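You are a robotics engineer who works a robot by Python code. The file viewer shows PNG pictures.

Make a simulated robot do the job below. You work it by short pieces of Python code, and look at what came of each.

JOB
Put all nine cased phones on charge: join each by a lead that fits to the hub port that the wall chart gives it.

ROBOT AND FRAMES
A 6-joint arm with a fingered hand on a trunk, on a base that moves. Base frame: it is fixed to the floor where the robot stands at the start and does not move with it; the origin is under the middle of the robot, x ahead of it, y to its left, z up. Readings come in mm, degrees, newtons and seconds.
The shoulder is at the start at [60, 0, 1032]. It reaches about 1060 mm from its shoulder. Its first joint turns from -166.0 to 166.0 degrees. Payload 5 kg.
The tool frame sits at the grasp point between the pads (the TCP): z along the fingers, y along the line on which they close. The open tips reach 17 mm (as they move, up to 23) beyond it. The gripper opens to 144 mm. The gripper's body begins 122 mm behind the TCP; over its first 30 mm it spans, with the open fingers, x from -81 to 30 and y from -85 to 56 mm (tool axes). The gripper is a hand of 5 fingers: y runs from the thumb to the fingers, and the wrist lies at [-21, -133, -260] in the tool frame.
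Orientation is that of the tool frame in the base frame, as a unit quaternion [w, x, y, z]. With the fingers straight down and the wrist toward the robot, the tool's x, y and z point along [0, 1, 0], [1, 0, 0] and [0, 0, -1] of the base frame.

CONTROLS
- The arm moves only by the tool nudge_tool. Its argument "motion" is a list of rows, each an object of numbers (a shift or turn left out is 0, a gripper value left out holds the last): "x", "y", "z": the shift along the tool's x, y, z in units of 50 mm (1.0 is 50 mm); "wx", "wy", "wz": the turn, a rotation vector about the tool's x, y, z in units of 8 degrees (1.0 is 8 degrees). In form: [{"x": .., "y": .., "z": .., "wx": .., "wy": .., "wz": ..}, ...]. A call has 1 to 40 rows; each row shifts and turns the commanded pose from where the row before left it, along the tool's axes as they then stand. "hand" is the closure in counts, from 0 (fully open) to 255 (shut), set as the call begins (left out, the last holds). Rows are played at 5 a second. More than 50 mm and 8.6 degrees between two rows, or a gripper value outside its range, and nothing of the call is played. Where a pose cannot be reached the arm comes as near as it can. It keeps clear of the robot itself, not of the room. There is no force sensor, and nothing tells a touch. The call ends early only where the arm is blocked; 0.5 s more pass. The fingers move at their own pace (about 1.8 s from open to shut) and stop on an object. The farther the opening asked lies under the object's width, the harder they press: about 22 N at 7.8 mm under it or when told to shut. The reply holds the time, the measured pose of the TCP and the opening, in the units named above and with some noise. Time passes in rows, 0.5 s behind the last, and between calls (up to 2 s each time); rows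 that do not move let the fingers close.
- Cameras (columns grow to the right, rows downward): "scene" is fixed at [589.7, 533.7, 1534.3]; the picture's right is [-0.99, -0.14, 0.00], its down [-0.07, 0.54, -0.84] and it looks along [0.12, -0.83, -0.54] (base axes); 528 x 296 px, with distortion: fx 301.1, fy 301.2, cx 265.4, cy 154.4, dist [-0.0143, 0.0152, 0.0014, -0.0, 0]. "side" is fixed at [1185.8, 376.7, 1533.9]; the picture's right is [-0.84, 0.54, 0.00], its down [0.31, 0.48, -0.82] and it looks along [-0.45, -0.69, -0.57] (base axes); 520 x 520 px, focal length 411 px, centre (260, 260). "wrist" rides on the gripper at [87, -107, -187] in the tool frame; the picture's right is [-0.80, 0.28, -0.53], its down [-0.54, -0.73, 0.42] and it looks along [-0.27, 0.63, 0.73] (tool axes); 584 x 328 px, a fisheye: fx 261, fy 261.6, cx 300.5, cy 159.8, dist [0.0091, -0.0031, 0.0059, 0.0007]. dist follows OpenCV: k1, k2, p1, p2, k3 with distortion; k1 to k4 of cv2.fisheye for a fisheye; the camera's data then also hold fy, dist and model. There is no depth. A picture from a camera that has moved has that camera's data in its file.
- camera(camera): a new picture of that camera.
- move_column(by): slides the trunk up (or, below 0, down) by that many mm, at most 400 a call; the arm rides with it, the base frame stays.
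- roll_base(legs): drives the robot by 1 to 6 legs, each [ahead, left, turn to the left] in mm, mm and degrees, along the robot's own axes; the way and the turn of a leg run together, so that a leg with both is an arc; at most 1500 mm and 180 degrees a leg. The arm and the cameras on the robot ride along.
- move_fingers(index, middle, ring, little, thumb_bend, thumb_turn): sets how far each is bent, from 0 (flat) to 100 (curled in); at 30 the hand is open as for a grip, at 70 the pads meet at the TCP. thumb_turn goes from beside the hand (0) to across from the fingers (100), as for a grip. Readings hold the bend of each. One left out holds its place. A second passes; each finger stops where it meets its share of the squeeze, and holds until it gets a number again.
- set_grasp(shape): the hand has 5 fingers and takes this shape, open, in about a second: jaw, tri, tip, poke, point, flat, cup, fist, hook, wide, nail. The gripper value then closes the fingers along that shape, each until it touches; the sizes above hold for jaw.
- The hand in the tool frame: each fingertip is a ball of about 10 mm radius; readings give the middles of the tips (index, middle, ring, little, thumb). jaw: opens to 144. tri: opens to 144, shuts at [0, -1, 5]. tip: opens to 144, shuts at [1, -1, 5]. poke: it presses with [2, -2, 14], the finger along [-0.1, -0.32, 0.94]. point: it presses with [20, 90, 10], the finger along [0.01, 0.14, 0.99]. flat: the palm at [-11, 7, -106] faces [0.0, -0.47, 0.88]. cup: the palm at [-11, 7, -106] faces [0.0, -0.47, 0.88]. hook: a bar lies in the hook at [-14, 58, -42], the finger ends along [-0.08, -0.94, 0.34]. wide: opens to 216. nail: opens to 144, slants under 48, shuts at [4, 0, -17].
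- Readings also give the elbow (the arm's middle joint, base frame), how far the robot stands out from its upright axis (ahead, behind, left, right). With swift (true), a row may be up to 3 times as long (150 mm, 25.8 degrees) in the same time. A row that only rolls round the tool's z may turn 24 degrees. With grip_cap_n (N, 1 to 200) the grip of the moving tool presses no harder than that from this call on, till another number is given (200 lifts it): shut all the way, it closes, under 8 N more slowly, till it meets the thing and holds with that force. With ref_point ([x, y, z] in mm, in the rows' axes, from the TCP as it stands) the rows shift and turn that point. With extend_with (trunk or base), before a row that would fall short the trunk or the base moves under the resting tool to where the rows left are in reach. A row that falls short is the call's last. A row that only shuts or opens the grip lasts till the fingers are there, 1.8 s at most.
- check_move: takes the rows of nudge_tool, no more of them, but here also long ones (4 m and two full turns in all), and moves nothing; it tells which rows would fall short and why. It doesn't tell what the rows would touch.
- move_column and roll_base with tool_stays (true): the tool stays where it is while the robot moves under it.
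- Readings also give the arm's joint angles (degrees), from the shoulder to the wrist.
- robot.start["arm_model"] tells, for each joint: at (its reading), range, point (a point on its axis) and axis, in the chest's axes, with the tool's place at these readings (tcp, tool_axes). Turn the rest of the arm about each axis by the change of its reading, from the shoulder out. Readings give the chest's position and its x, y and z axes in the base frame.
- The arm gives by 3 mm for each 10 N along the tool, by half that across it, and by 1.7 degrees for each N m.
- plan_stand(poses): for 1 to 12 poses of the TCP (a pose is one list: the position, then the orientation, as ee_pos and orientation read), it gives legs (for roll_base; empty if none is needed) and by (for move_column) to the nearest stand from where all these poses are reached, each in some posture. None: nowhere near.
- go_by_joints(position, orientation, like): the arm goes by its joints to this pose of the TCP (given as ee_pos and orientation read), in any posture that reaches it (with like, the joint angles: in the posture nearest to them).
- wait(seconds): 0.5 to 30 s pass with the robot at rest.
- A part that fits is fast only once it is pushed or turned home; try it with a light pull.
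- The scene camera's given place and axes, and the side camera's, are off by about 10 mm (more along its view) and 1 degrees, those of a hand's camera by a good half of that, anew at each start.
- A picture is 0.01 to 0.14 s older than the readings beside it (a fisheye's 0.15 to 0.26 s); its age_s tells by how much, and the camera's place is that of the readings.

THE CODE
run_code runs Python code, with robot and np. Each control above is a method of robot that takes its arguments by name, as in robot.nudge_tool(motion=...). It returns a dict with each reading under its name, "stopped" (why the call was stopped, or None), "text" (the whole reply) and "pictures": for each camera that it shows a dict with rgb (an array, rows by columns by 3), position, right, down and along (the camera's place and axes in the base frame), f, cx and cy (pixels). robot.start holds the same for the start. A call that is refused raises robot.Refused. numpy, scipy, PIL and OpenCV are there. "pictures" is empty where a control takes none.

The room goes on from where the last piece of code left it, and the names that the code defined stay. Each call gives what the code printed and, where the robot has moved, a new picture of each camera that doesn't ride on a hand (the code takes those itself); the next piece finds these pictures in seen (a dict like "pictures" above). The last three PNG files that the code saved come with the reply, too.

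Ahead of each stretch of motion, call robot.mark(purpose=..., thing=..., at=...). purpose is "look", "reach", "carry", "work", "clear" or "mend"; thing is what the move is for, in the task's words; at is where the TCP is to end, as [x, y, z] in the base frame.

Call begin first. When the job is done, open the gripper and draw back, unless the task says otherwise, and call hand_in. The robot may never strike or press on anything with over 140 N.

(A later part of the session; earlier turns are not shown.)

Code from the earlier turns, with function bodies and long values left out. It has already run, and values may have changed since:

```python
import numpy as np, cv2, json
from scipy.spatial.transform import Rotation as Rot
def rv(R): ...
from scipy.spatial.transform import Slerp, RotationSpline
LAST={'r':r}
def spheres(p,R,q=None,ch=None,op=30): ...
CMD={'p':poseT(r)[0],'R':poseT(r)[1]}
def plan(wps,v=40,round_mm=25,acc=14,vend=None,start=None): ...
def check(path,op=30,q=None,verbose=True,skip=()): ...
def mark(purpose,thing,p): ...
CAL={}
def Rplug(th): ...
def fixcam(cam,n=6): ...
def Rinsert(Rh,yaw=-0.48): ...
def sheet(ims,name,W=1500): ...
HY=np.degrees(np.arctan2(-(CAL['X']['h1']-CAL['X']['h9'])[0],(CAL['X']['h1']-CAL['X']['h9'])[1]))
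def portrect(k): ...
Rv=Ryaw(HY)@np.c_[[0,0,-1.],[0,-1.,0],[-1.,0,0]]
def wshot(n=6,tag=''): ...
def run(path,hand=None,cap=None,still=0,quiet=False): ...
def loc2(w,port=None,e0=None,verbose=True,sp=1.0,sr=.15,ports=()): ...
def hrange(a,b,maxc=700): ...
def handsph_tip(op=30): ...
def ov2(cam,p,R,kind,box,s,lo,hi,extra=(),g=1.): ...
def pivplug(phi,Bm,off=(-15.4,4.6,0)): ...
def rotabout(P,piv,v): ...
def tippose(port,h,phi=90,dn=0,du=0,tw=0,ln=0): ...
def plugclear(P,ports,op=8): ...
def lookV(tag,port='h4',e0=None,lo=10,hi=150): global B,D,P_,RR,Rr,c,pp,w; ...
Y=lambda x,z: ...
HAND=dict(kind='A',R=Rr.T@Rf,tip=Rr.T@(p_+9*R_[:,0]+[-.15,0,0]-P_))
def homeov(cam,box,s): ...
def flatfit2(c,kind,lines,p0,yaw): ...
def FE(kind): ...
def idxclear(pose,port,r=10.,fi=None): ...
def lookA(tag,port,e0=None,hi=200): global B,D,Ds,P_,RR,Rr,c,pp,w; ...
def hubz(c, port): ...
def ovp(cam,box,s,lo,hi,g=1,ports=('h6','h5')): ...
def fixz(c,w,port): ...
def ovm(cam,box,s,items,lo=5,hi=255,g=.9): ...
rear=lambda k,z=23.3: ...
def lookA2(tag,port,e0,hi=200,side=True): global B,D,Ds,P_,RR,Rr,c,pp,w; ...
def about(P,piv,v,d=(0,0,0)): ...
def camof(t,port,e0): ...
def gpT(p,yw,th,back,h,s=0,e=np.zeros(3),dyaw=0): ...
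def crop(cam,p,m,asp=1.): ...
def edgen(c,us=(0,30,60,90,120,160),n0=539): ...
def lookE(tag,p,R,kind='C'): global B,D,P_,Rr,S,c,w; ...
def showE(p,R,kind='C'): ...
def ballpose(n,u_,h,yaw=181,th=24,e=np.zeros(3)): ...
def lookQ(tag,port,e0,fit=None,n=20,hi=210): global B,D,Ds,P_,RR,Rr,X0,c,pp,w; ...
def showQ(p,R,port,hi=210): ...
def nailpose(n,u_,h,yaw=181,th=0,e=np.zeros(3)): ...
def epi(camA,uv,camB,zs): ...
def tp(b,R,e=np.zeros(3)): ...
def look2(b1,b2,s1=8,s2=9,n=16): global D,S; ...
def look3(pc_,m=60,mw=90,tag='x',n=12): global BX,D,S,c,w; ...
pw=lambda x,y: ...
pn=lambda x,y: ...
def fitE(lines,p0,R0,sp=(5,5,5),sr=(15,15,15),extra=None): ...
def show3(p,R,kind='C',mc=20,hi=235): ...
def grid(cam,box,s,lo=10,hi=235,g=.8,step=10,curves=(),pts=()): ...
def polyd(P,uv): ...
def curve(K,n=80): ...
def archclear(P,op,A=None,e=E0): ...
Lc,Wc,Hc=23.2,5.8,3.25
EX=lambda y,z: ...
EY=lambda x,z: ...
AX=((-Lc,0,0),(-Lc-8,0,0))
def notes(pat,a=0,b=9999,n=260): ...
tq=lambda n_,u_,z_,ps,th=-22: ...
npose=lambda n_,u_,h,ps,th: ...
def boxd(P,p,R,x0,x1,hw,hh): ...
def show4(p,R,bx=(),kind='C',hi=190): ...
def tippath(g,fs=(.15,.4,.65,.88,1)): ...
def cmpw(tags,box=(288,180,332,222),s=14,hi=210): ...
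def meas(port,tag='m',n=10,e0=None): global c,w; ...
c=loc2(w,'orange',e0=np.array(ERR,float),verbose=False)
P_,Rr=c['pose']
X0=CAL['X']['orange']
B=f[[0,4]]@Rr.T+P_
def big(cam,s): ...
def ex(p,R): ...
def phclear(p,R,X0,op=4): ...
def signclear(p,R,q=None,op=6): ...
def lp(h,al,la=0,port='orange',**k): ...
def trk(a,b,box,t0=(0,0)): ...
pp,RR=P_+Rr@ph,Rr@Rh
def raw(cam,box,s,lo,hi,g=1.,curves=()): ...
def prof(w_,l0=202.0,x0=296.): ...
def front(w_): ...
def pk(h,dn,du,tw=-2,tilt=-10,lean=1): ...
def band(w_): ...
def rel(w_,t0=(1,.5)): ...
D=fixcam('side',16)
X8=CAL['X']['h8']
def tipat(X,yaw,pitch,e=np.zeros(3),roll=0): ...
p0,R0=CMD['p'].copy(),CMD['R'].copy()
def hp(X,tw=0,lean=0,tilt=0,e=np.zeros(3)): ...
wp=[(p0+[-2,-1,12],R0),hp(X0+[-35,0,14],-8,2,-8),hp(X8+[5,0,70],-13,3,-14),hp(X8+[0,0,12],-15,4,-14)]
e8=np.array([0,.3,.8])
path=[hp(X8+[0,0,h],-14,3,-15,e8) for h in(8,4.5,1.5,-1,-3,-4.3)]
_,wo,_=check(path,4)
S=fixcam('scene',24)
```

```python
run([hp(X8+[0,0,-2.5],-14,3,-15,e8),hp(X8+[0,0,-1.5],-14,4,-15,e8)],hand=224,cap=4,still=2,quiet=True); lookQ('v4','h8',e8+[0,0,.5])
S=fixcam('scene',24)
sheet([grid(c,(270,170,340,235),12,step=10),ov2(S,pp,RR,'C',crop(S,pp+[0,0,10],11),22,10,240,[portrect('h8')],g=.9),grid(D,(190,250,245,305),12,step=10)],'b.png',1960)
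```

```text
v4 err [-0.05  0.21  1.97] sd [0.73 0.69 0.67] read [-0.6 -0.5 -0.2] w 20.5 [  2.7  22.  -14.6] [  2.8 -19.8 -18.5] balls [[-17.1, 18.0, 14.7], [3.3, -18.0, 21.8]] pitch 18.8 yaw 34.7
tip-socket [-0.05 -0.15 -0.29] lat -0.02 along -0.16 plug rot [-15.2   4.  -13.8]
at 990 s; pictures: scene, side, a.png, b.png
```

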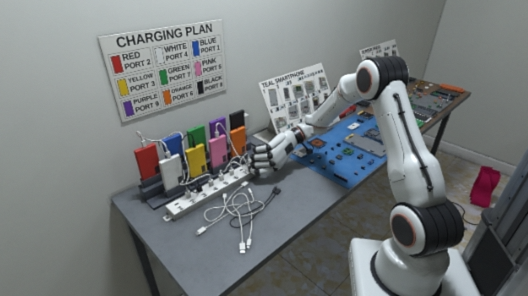

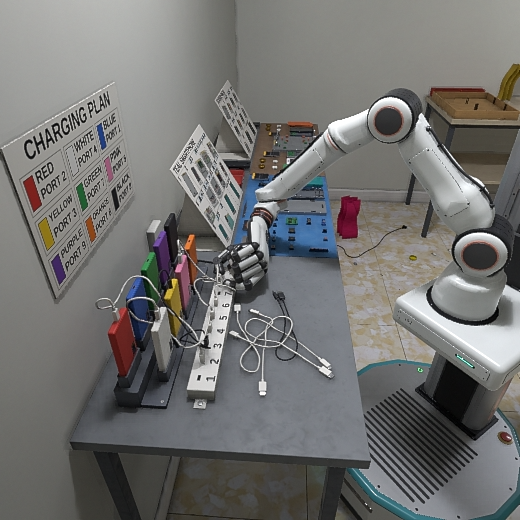

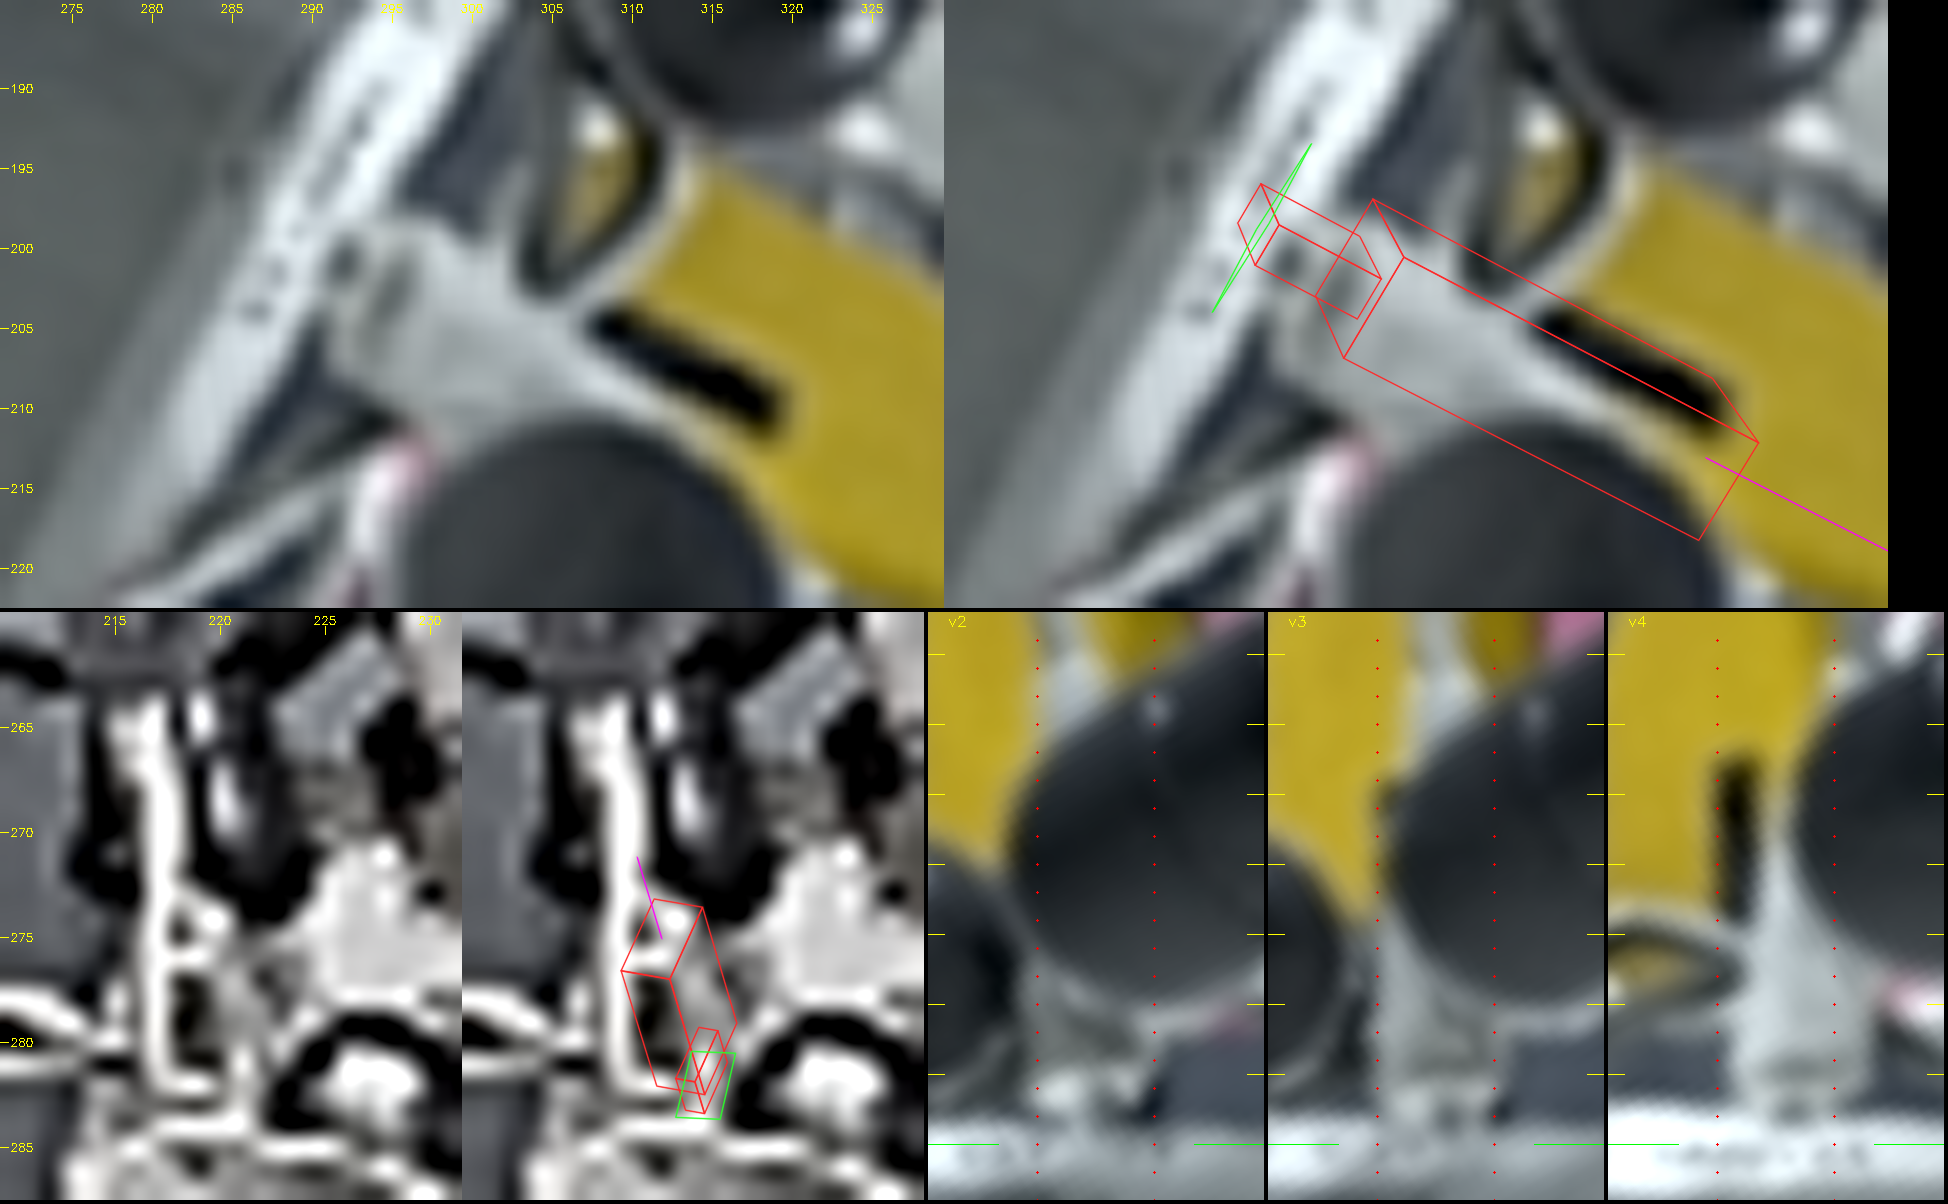

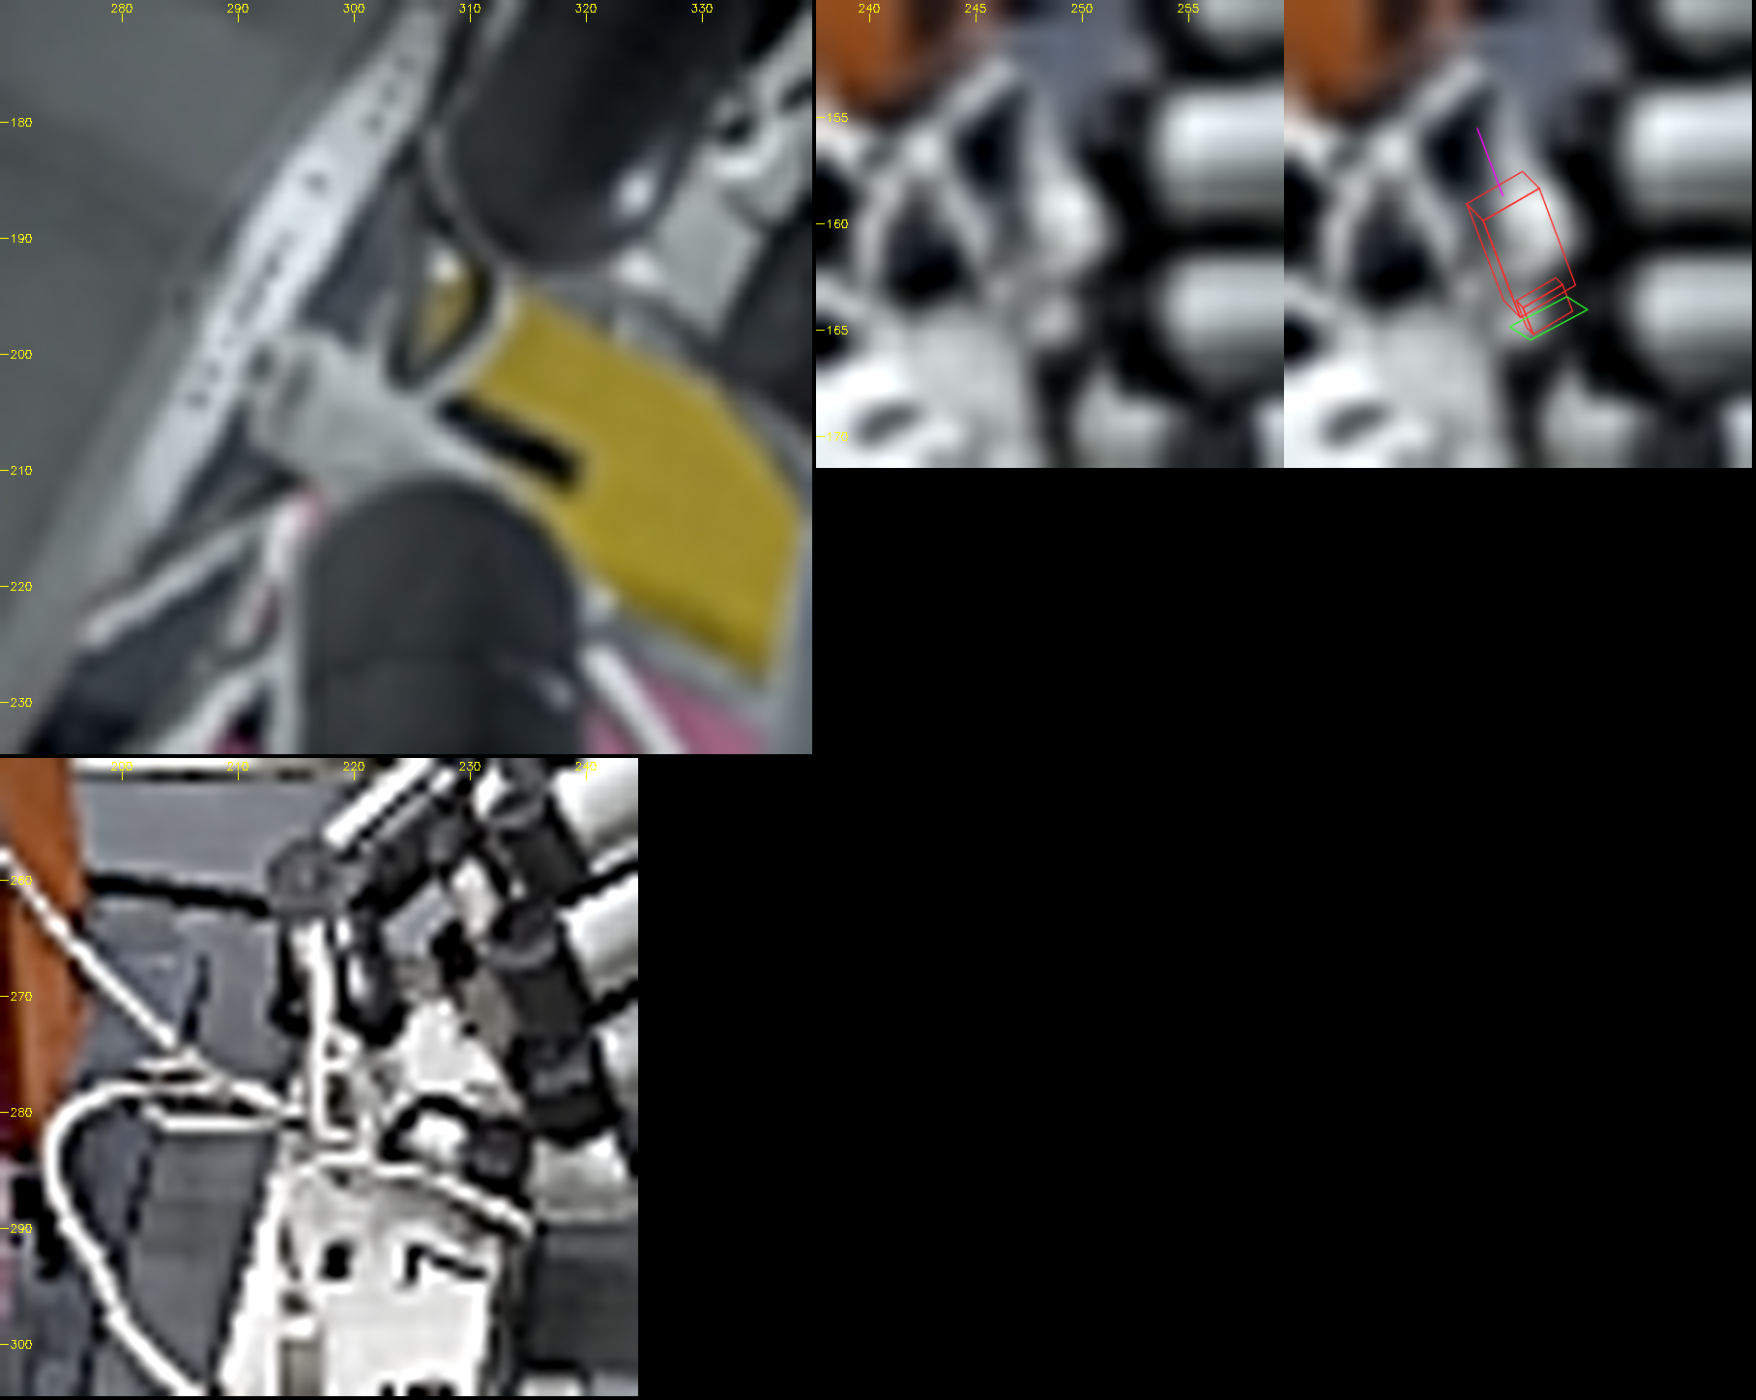

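```python
p0,R0=CMD['p'].copy(),CMD['R'].copy(); zh=R0[:,2].copy(); zh[2]=0; zh/=np.linalg.norm(zh)
Rn=Rinsert(Rplug(35),HY)
wp=[(p0-zh*22+[0,0,4],R0),(p0-zh*40+[-8,0,22],Slerp([0,1],Rot.from_matrix([R0,Rn]))(.5).as_matrix()),(X8+[-48,-4,48],Rn)]
path=plan(wp,v=16,acc=4,vend=5,round_mm=8); check(path,20)
mark('clear','orange phone plug standing in port 8',path[-1][0]); run(path,still=1,quiet=True)
w=wshot(16,'v5'); c=loc2(w,'h8',e0=np.array([0,.3,.8]),verbose=False); D=fixcam('side',24); S=fixcam('scene',24); print(c['err'])
sheet([grid(c,crop(c,X8+[0,10,20],50,1.2),8,step=10,curves=[portrect('h8')]),grid(D,(190,245,245,305),13,step=10,curves=[portrect('h8')]),grid(S,(215,135,270,185),12,step=10,curves=[portrect('h8')])],'a.png',1960)
```

```text
rows 19 ikerr 0.0 qend [ 61.  11. 128. -75. -64.  -3.] qmin [ 61.  11. 100. -81. -97. -14.] qmax [ 67.  38. 128. -75. -64.  -3.] dq [1. 2. 2. 1. 3. 1.]
  clear {'table': (15.4, 76, 0), 'hub': (1.9, 0, 0), 'front': (46.5, 14, 0), 'rack': (37.5, 14, 0), 'plate': (34.0, 14, 0)}
[0.34 1.09 0.13]
at 995 s; pictures: scene, side, a.png
```

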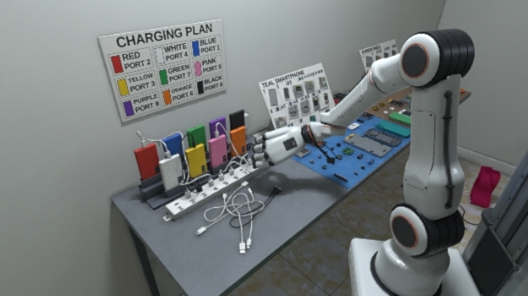

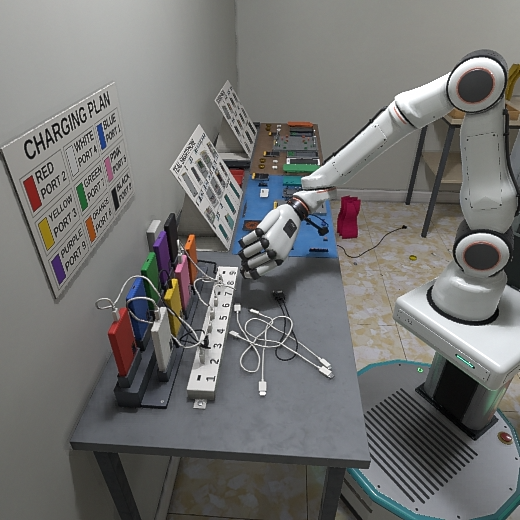

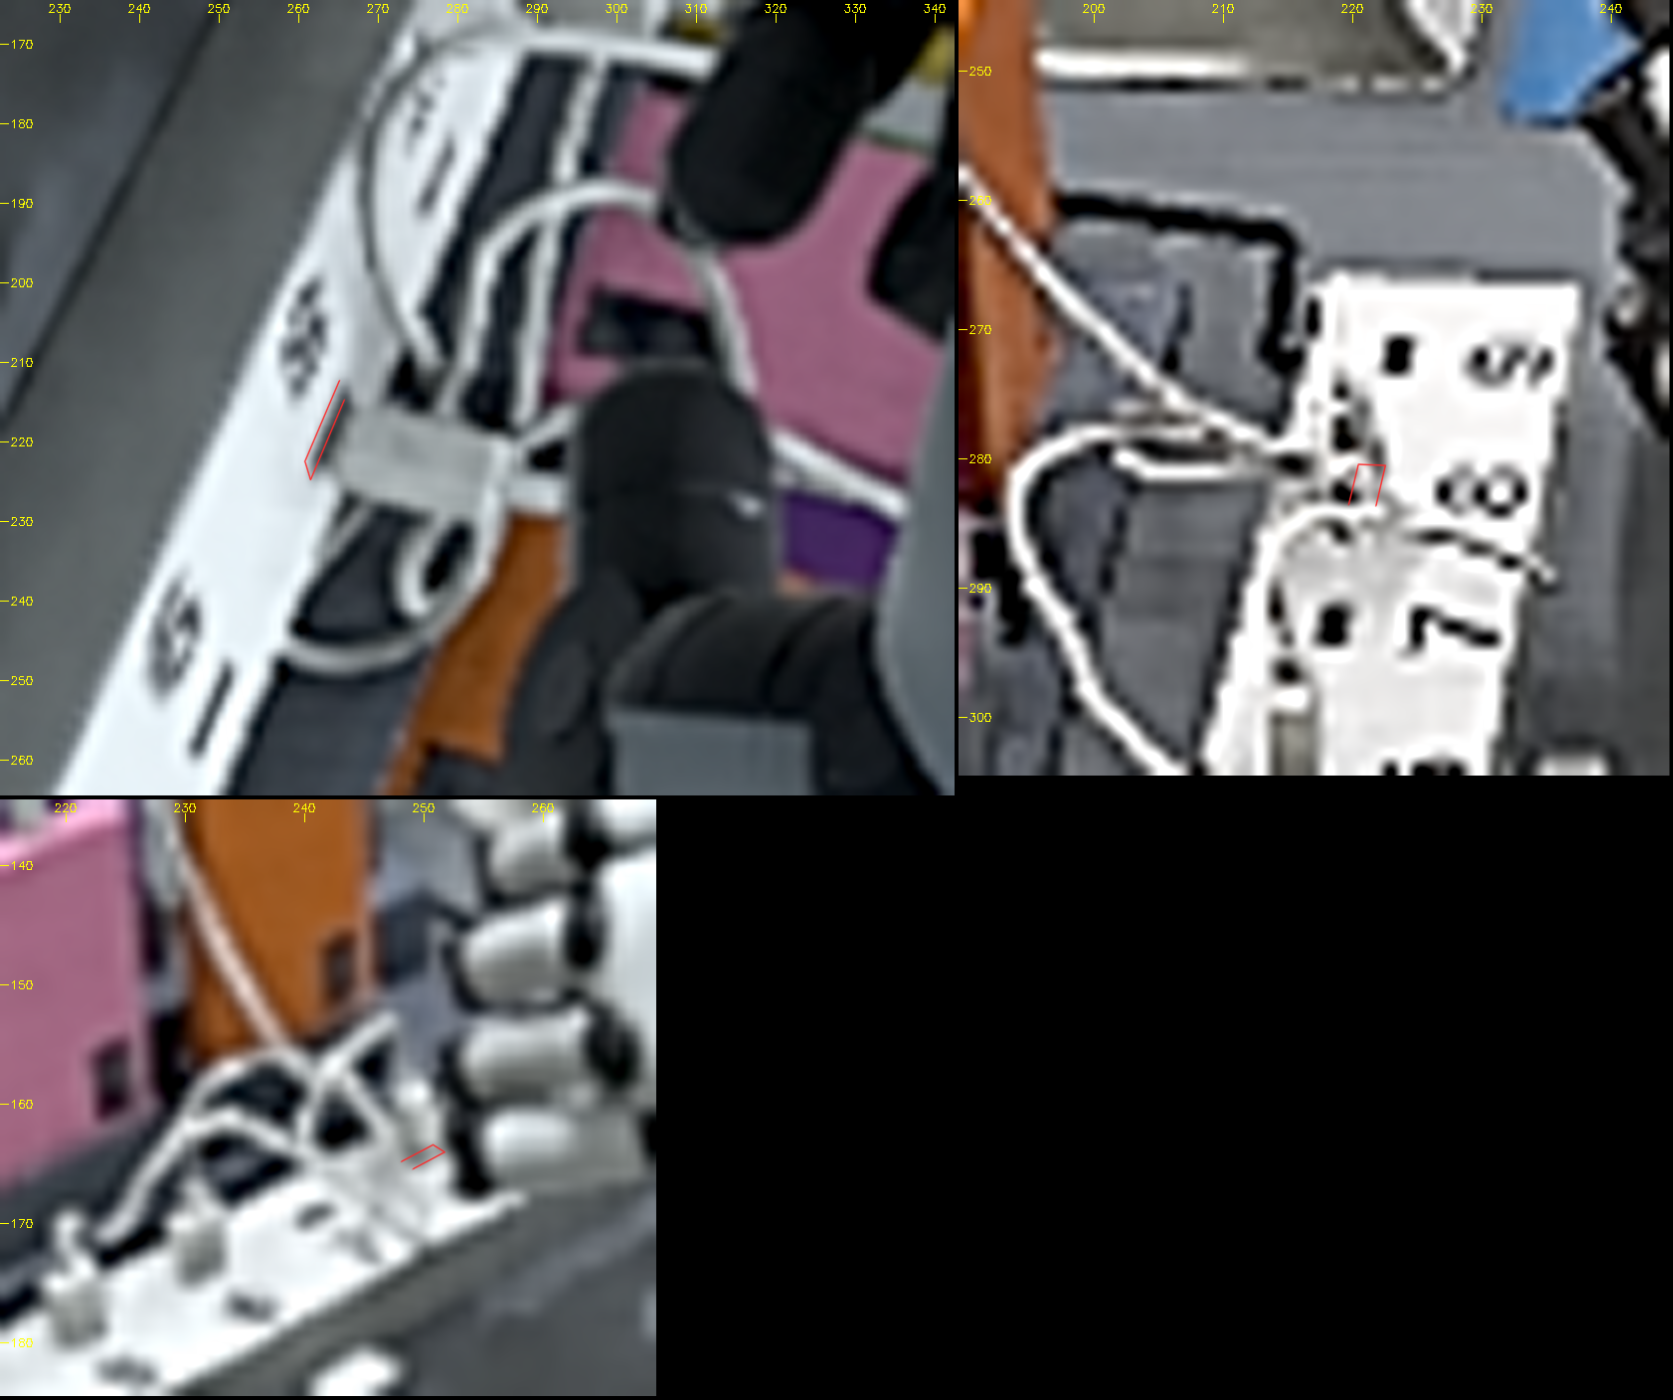

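```python
L=[(c,*EX(-Wc+.4,Hc-.4),(268,215.6),.5),(c,*EX(-Wc+.4,Hc-.4),(286,220.3),.5),(c,*EX(Wc-.4,-Hc+.4),(265,224.6),.5),(c,*EX(Wc-.4,-Hc+.4),(280,229.6),.5),(c,*EY(-.2,Hc-.3),(265.3,219.5),.7),(c,*EY(-Lc,Hc-.3),(286,224),.8),(c,*AX,(291,226.7),.6),
   (D,(-Lc,-4,0),(-Lc,4,0),(219.3,274.3),.7),(D,(-Lc,0,-3),(-Lc,0,3),(219.3,274.3),.7),(S,(-Lc,-4,0),(-Lc,4,0),(249.6,159.3),.6),(S,*EX(0,0),(249.6,159.3),.6)]
def ex(p,R):
    t=p+R[:,0]*4-X8; return [t[0]/1.,t[1]/1.8]
pC,RC=fitE(L,X8+[0,0,2],Rv,sp=(3,3,2),sr=(15,15,12),extra=ex); print('front',(pC-X8).round(1),'rot',np.degrees(rv(RC@Rv.T)).round(1)); show4(pC,RC,[portrect('h8')],hi=230)
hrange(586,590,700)
```

```text
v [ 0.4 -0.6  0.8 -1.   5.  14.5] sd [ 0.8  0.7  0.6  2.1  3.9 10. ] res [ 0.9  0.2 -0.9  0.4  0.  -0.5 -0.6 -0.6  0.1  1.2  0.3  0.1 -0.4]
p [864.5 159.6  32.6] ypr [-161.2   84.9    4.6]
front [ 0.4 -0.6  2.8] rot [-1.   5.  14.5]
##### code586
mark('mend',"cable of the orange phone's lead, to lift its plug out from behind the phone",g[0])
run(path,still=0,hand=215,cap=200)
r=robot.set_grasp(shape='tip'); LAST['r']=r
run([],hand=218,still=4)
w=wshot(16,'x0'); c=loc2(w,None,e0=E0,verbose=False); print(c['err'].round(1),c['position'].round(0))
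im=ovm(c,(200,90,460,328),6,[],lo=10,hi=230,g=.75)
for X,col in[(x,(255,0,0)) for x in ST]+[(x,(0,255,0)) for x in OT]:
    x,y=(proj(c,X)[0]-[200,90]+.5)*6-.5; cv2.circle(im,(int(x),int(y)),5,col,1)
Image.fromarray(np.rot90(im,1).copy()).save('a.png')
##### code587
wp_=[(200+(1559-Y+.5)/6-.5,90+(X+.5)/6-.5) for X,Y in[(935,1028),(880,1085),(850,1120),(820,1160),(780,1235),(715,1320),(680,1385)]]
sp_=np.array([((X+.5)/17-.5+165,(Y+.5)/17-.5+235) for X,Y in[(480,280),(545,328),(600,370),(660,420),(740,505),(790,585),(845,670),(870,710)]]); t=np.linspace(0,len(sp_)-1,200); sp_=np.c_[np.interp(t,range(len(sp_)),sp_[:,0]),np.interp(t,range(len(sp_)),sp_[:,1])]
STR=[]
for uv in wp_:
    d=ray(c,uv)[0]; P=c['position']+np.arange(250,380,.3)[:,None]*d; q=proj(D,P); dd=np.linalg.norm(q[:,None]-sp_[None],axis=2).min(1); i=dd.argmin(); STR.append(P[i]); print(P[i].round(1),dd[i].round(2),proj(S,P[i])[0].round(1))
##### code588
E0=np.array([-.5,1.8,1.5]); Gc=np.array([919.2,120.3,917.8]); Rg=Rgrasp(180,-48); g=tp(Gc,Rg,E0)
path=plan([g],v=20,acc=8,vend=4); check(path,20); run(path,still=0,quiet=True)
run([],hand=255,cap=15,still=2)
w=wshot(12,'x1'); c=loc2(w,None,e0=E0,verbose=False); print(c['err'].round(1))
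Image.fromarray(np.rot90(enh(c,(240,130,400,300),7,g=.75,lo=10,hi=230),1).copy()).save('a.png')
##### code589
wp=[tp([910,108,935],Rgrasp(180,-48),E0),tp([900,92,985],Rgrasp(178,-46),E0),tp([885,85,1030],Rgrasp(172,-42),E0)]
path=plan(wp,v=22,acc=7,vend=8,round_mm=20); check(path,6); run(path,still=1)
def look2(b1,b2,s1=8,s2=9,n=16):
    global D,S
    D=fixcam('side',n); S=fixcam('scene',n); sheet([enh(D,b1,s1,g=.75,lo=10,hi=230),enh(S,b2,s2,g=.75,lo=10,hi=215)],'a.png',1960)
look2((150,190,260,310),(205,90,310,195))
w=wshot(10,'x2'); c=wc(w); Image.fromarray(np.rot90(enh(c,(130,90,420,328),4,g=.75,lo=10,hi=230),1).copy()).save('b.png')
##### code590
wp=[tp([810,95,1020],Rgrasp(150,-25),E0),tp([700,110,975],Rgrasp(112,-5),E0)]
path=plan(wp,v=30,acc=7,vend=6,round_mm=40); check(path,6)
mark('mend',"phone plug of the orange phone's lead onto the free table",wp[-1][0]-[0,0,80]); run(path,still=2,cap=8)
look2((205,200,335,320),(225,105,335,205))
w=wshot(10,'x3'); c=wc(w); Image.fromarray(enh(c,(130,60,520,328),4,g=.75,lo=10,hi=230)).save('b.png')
at 995 s; pictures: a.png
```

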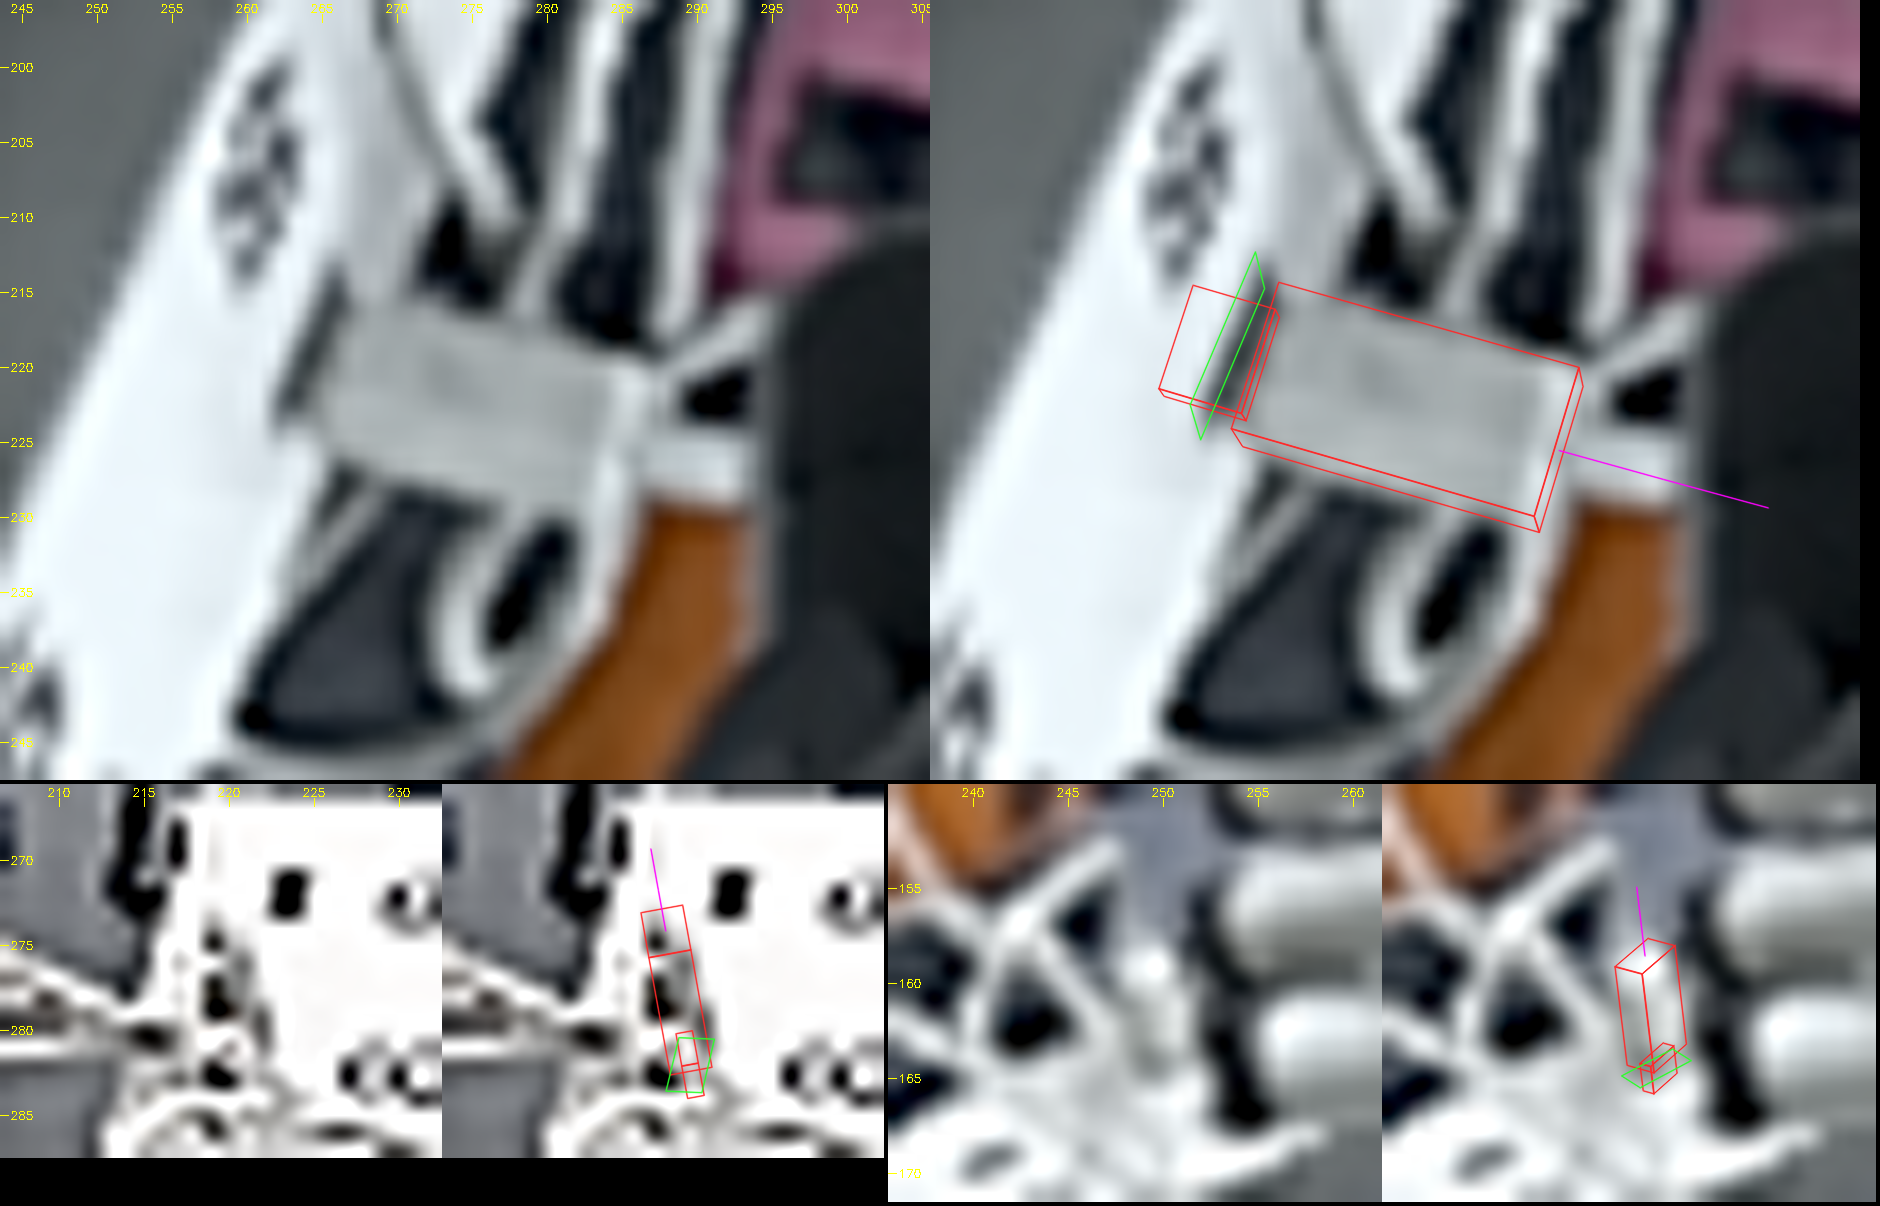

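```python
handsph=handsph_tip; e8=np.array([.2,.8,.3])
def Rh_(yaw,pitch,al=-3): return Rot.from_rotvec(np.radians([0,0,yaw])).as_matrix()@Rinsert(Rplug(pitch),0)@Rot.from_rotvec(np.radians([al,0,0])).as_matrix()
Gc=pC-RC[:,0]*14.0; Rg=Rh_(8,35); print((Gc-X8).round(1))
g=tp(Gc,Rg,e8); path=plan([tp(Gc-Rg[:,2]*22,Rg,e8),g],v=18,acc=6,vend=3,round_mm=8); check(path,22)
mark('reach','orange phone plug standing in port 8 (pad pinch)',g[0]); r=robot.set_grasp(shape='tip'); LAST['r']=r
run([],hand=218,cap=200,still=3,quiet=True); run(path,still=1)
def lookT(tag,port,e0,p,R,kind='C',hi=230):
    global w,c,D,S,P_,Rr,B
    w=wshot(16,tag); c=loc2(w,port,e0=np.array(e0,float),verbose=False); P_,Rr=c['pose']; D=fixcam('side',20); S=fixcam('scene',20); f=np.array(LAST['r']['fingertips']); B=f[[0,4]]@Rr.T+P_
    print(tag,'err',c['err'].round(1),'w',LAST['r']['gripper_width'],f[[0,4]].tolist(),'balls',(B-CAL['X'][port]).round(1).tolist(),'in plug',((B-p)@R).round(1).tolist()); show4(p,R,[portrect(port)],kind,hi)
lookT('v6','h8',e8,pC,RC)
```

```text
[ 1.6 -0.2 16.7]
rows 8 ikerr 0.0 qend [ 62.  25. 113. -79. -74.   1.] qmin [ 61.  12. 113. -79. -75.  -2.] qmax [ 63.  25. 127. -75. -65.   2.] dq [1. 3. 3. 1. 3. 1.]
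  clear {'table': (33.9, 11, 7), 'hub': (3.9, 11, 7), 'front': (52.8, 11, 7), 'rack': (43.8, 11, 7), 'plate': (35.0, 11, 7)}
t 1000.8 at [862.57 157.99 890.9 ] err [ 0.93 -1.41 -0.98] rot [-0.47  0.29  0.23] w 21.7 tips [0.4, 20.2, 4.0] [0.1, -22.2, 3.4] q [ 62.  25. 113. -80. -74.   2.] cz 1032.6
v6 err [0.7 0.2 0.6] w 21.7 [[0.4, 20.2, 4.0], [0.1, -22.2, 3.4]] balls [[-2.4, 19.9, 18.3], [5.2, -21.9, 17.9]] in plug [[-15.8, -20.4, -0.8], [-14.8, 21.9, 1.9]]
at 1001 s; pictures: scene, side, a.png
```

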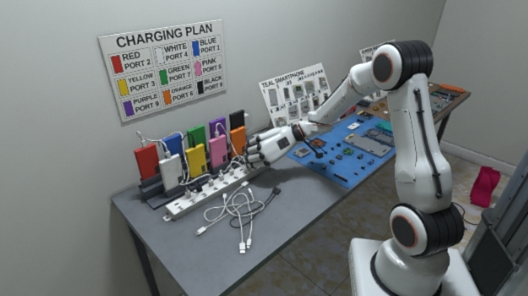

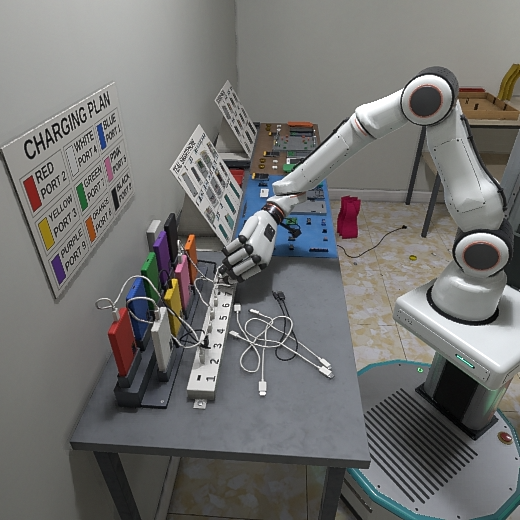

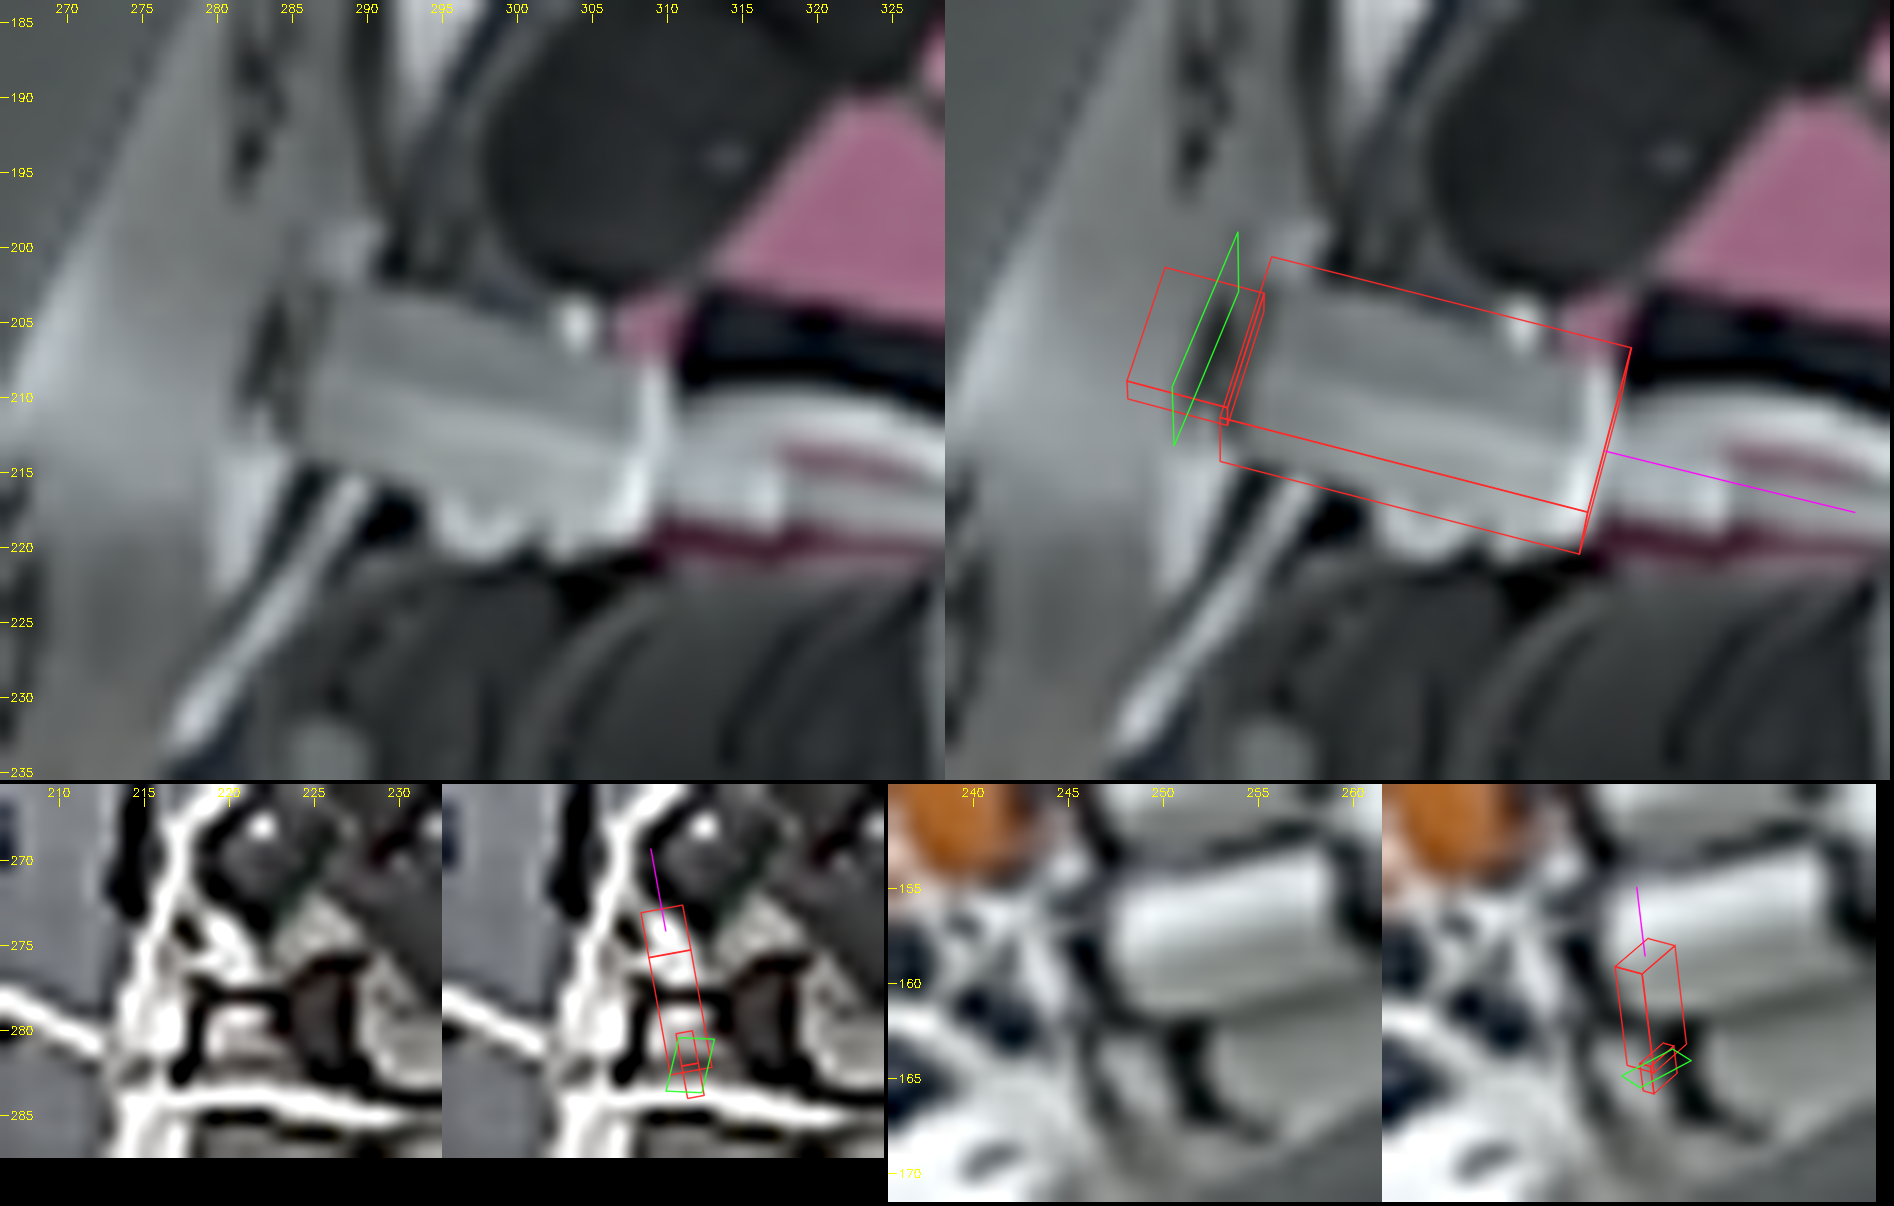

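```python
L=[(c,*EX(-Wc+.5,Hc-.5),(290,202.7),.4),(c,*EX(-Wc+.5,Hc-.5),(306,207.2),.4),(c,*EX(Wc-.5,-Hc+.5),(287,214.6),.4),(c,*EX(Wc-.5,-Hc+.5),(305,219.6),.6),(c,*EX(Wc-.5,Hc-.5),(289,208.3),.5),(c,*EX(Wc-.5,Hc-.5),(304,212.4),.5),
   (c,*EY(-.2,Hc-.3),(285.6,206),.7),(c,*EY(-Lc,Hc-.3),(309,210),.7),(c,*AX,(315,215.3),.5),(D,(-Lc,-4,0),(-Lc,4,0),(219.7,274.6),.8),(D,(-Lc,0,-3),(-Lc,0,3),(219.7,274.6),.8)]
pC,RC=fitE(L,pC,Rot.from_rotvec(np.radians([0,3,-20])).as_matrix()@Rv,sp=(2,2,2),sr=(8,8,15),extra=ex); print('front',(pC-X8).round(1),'rot',np.degrees(rv(RC@Rv.T)).round(1))
e8=np.array([.7,.3,.8]); Gc=pC-RC[:,0]*14.3; Rg=Rh_(-19,35,-4); g=tp(Gc,Rg,e8); path=plan([g],v=40,acc=16,vend=12); check(path,22); run(path,still=1,quiet=True); lookT('v7','h8',e8,pC,RC)
```

```text
v [-0.   0.2 -0.7 -1.1  2.2  1.6] sd [0.8 0.7 0.7 3.4 4.1 3.5] res [-0.5 -0.1  2.9  2.  -0.8 -0.9 -1.   0.9  0.1  0.2  0.3  0.1 -0.2]
p [864.4 159.8  31.8] ypr [-172.6   84.8   26.2]
front [ 0.4 -0.4  2. ] rot [ -1.5   5.  -18.4]
rows 6 ikerr 0.0 qend [ 53.  15. 130. -52. -50. -17.] qmin [ 53.  15. 115. -77. -72. -17.] qmax [ 61.  24. 130. -52. -50.   0.] dq [2. 3. 4. 7. 6. 5.]
  clear {'table': (32.8, 11, 5), 'hub': (2.8, 11, 5), 'front': (51.6, 0, 5), 'rack': (42.6, 0, 5), 'plate': (34.9, 0, 5)}
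v7 err [ 1.  -0.   0.2] w 19.1 [[0.3, 21.5, 5.7], [0.1, -22.2, 3.4]] balls [[8.7, 21.0, 16.3], [-4.6, -20.7, 16.4]] in plug [[-15.2, -22.3, 0.2], [-13.6, 21.5, -0.7]]
at 1003 s; pictures: scene, side, a.png
```

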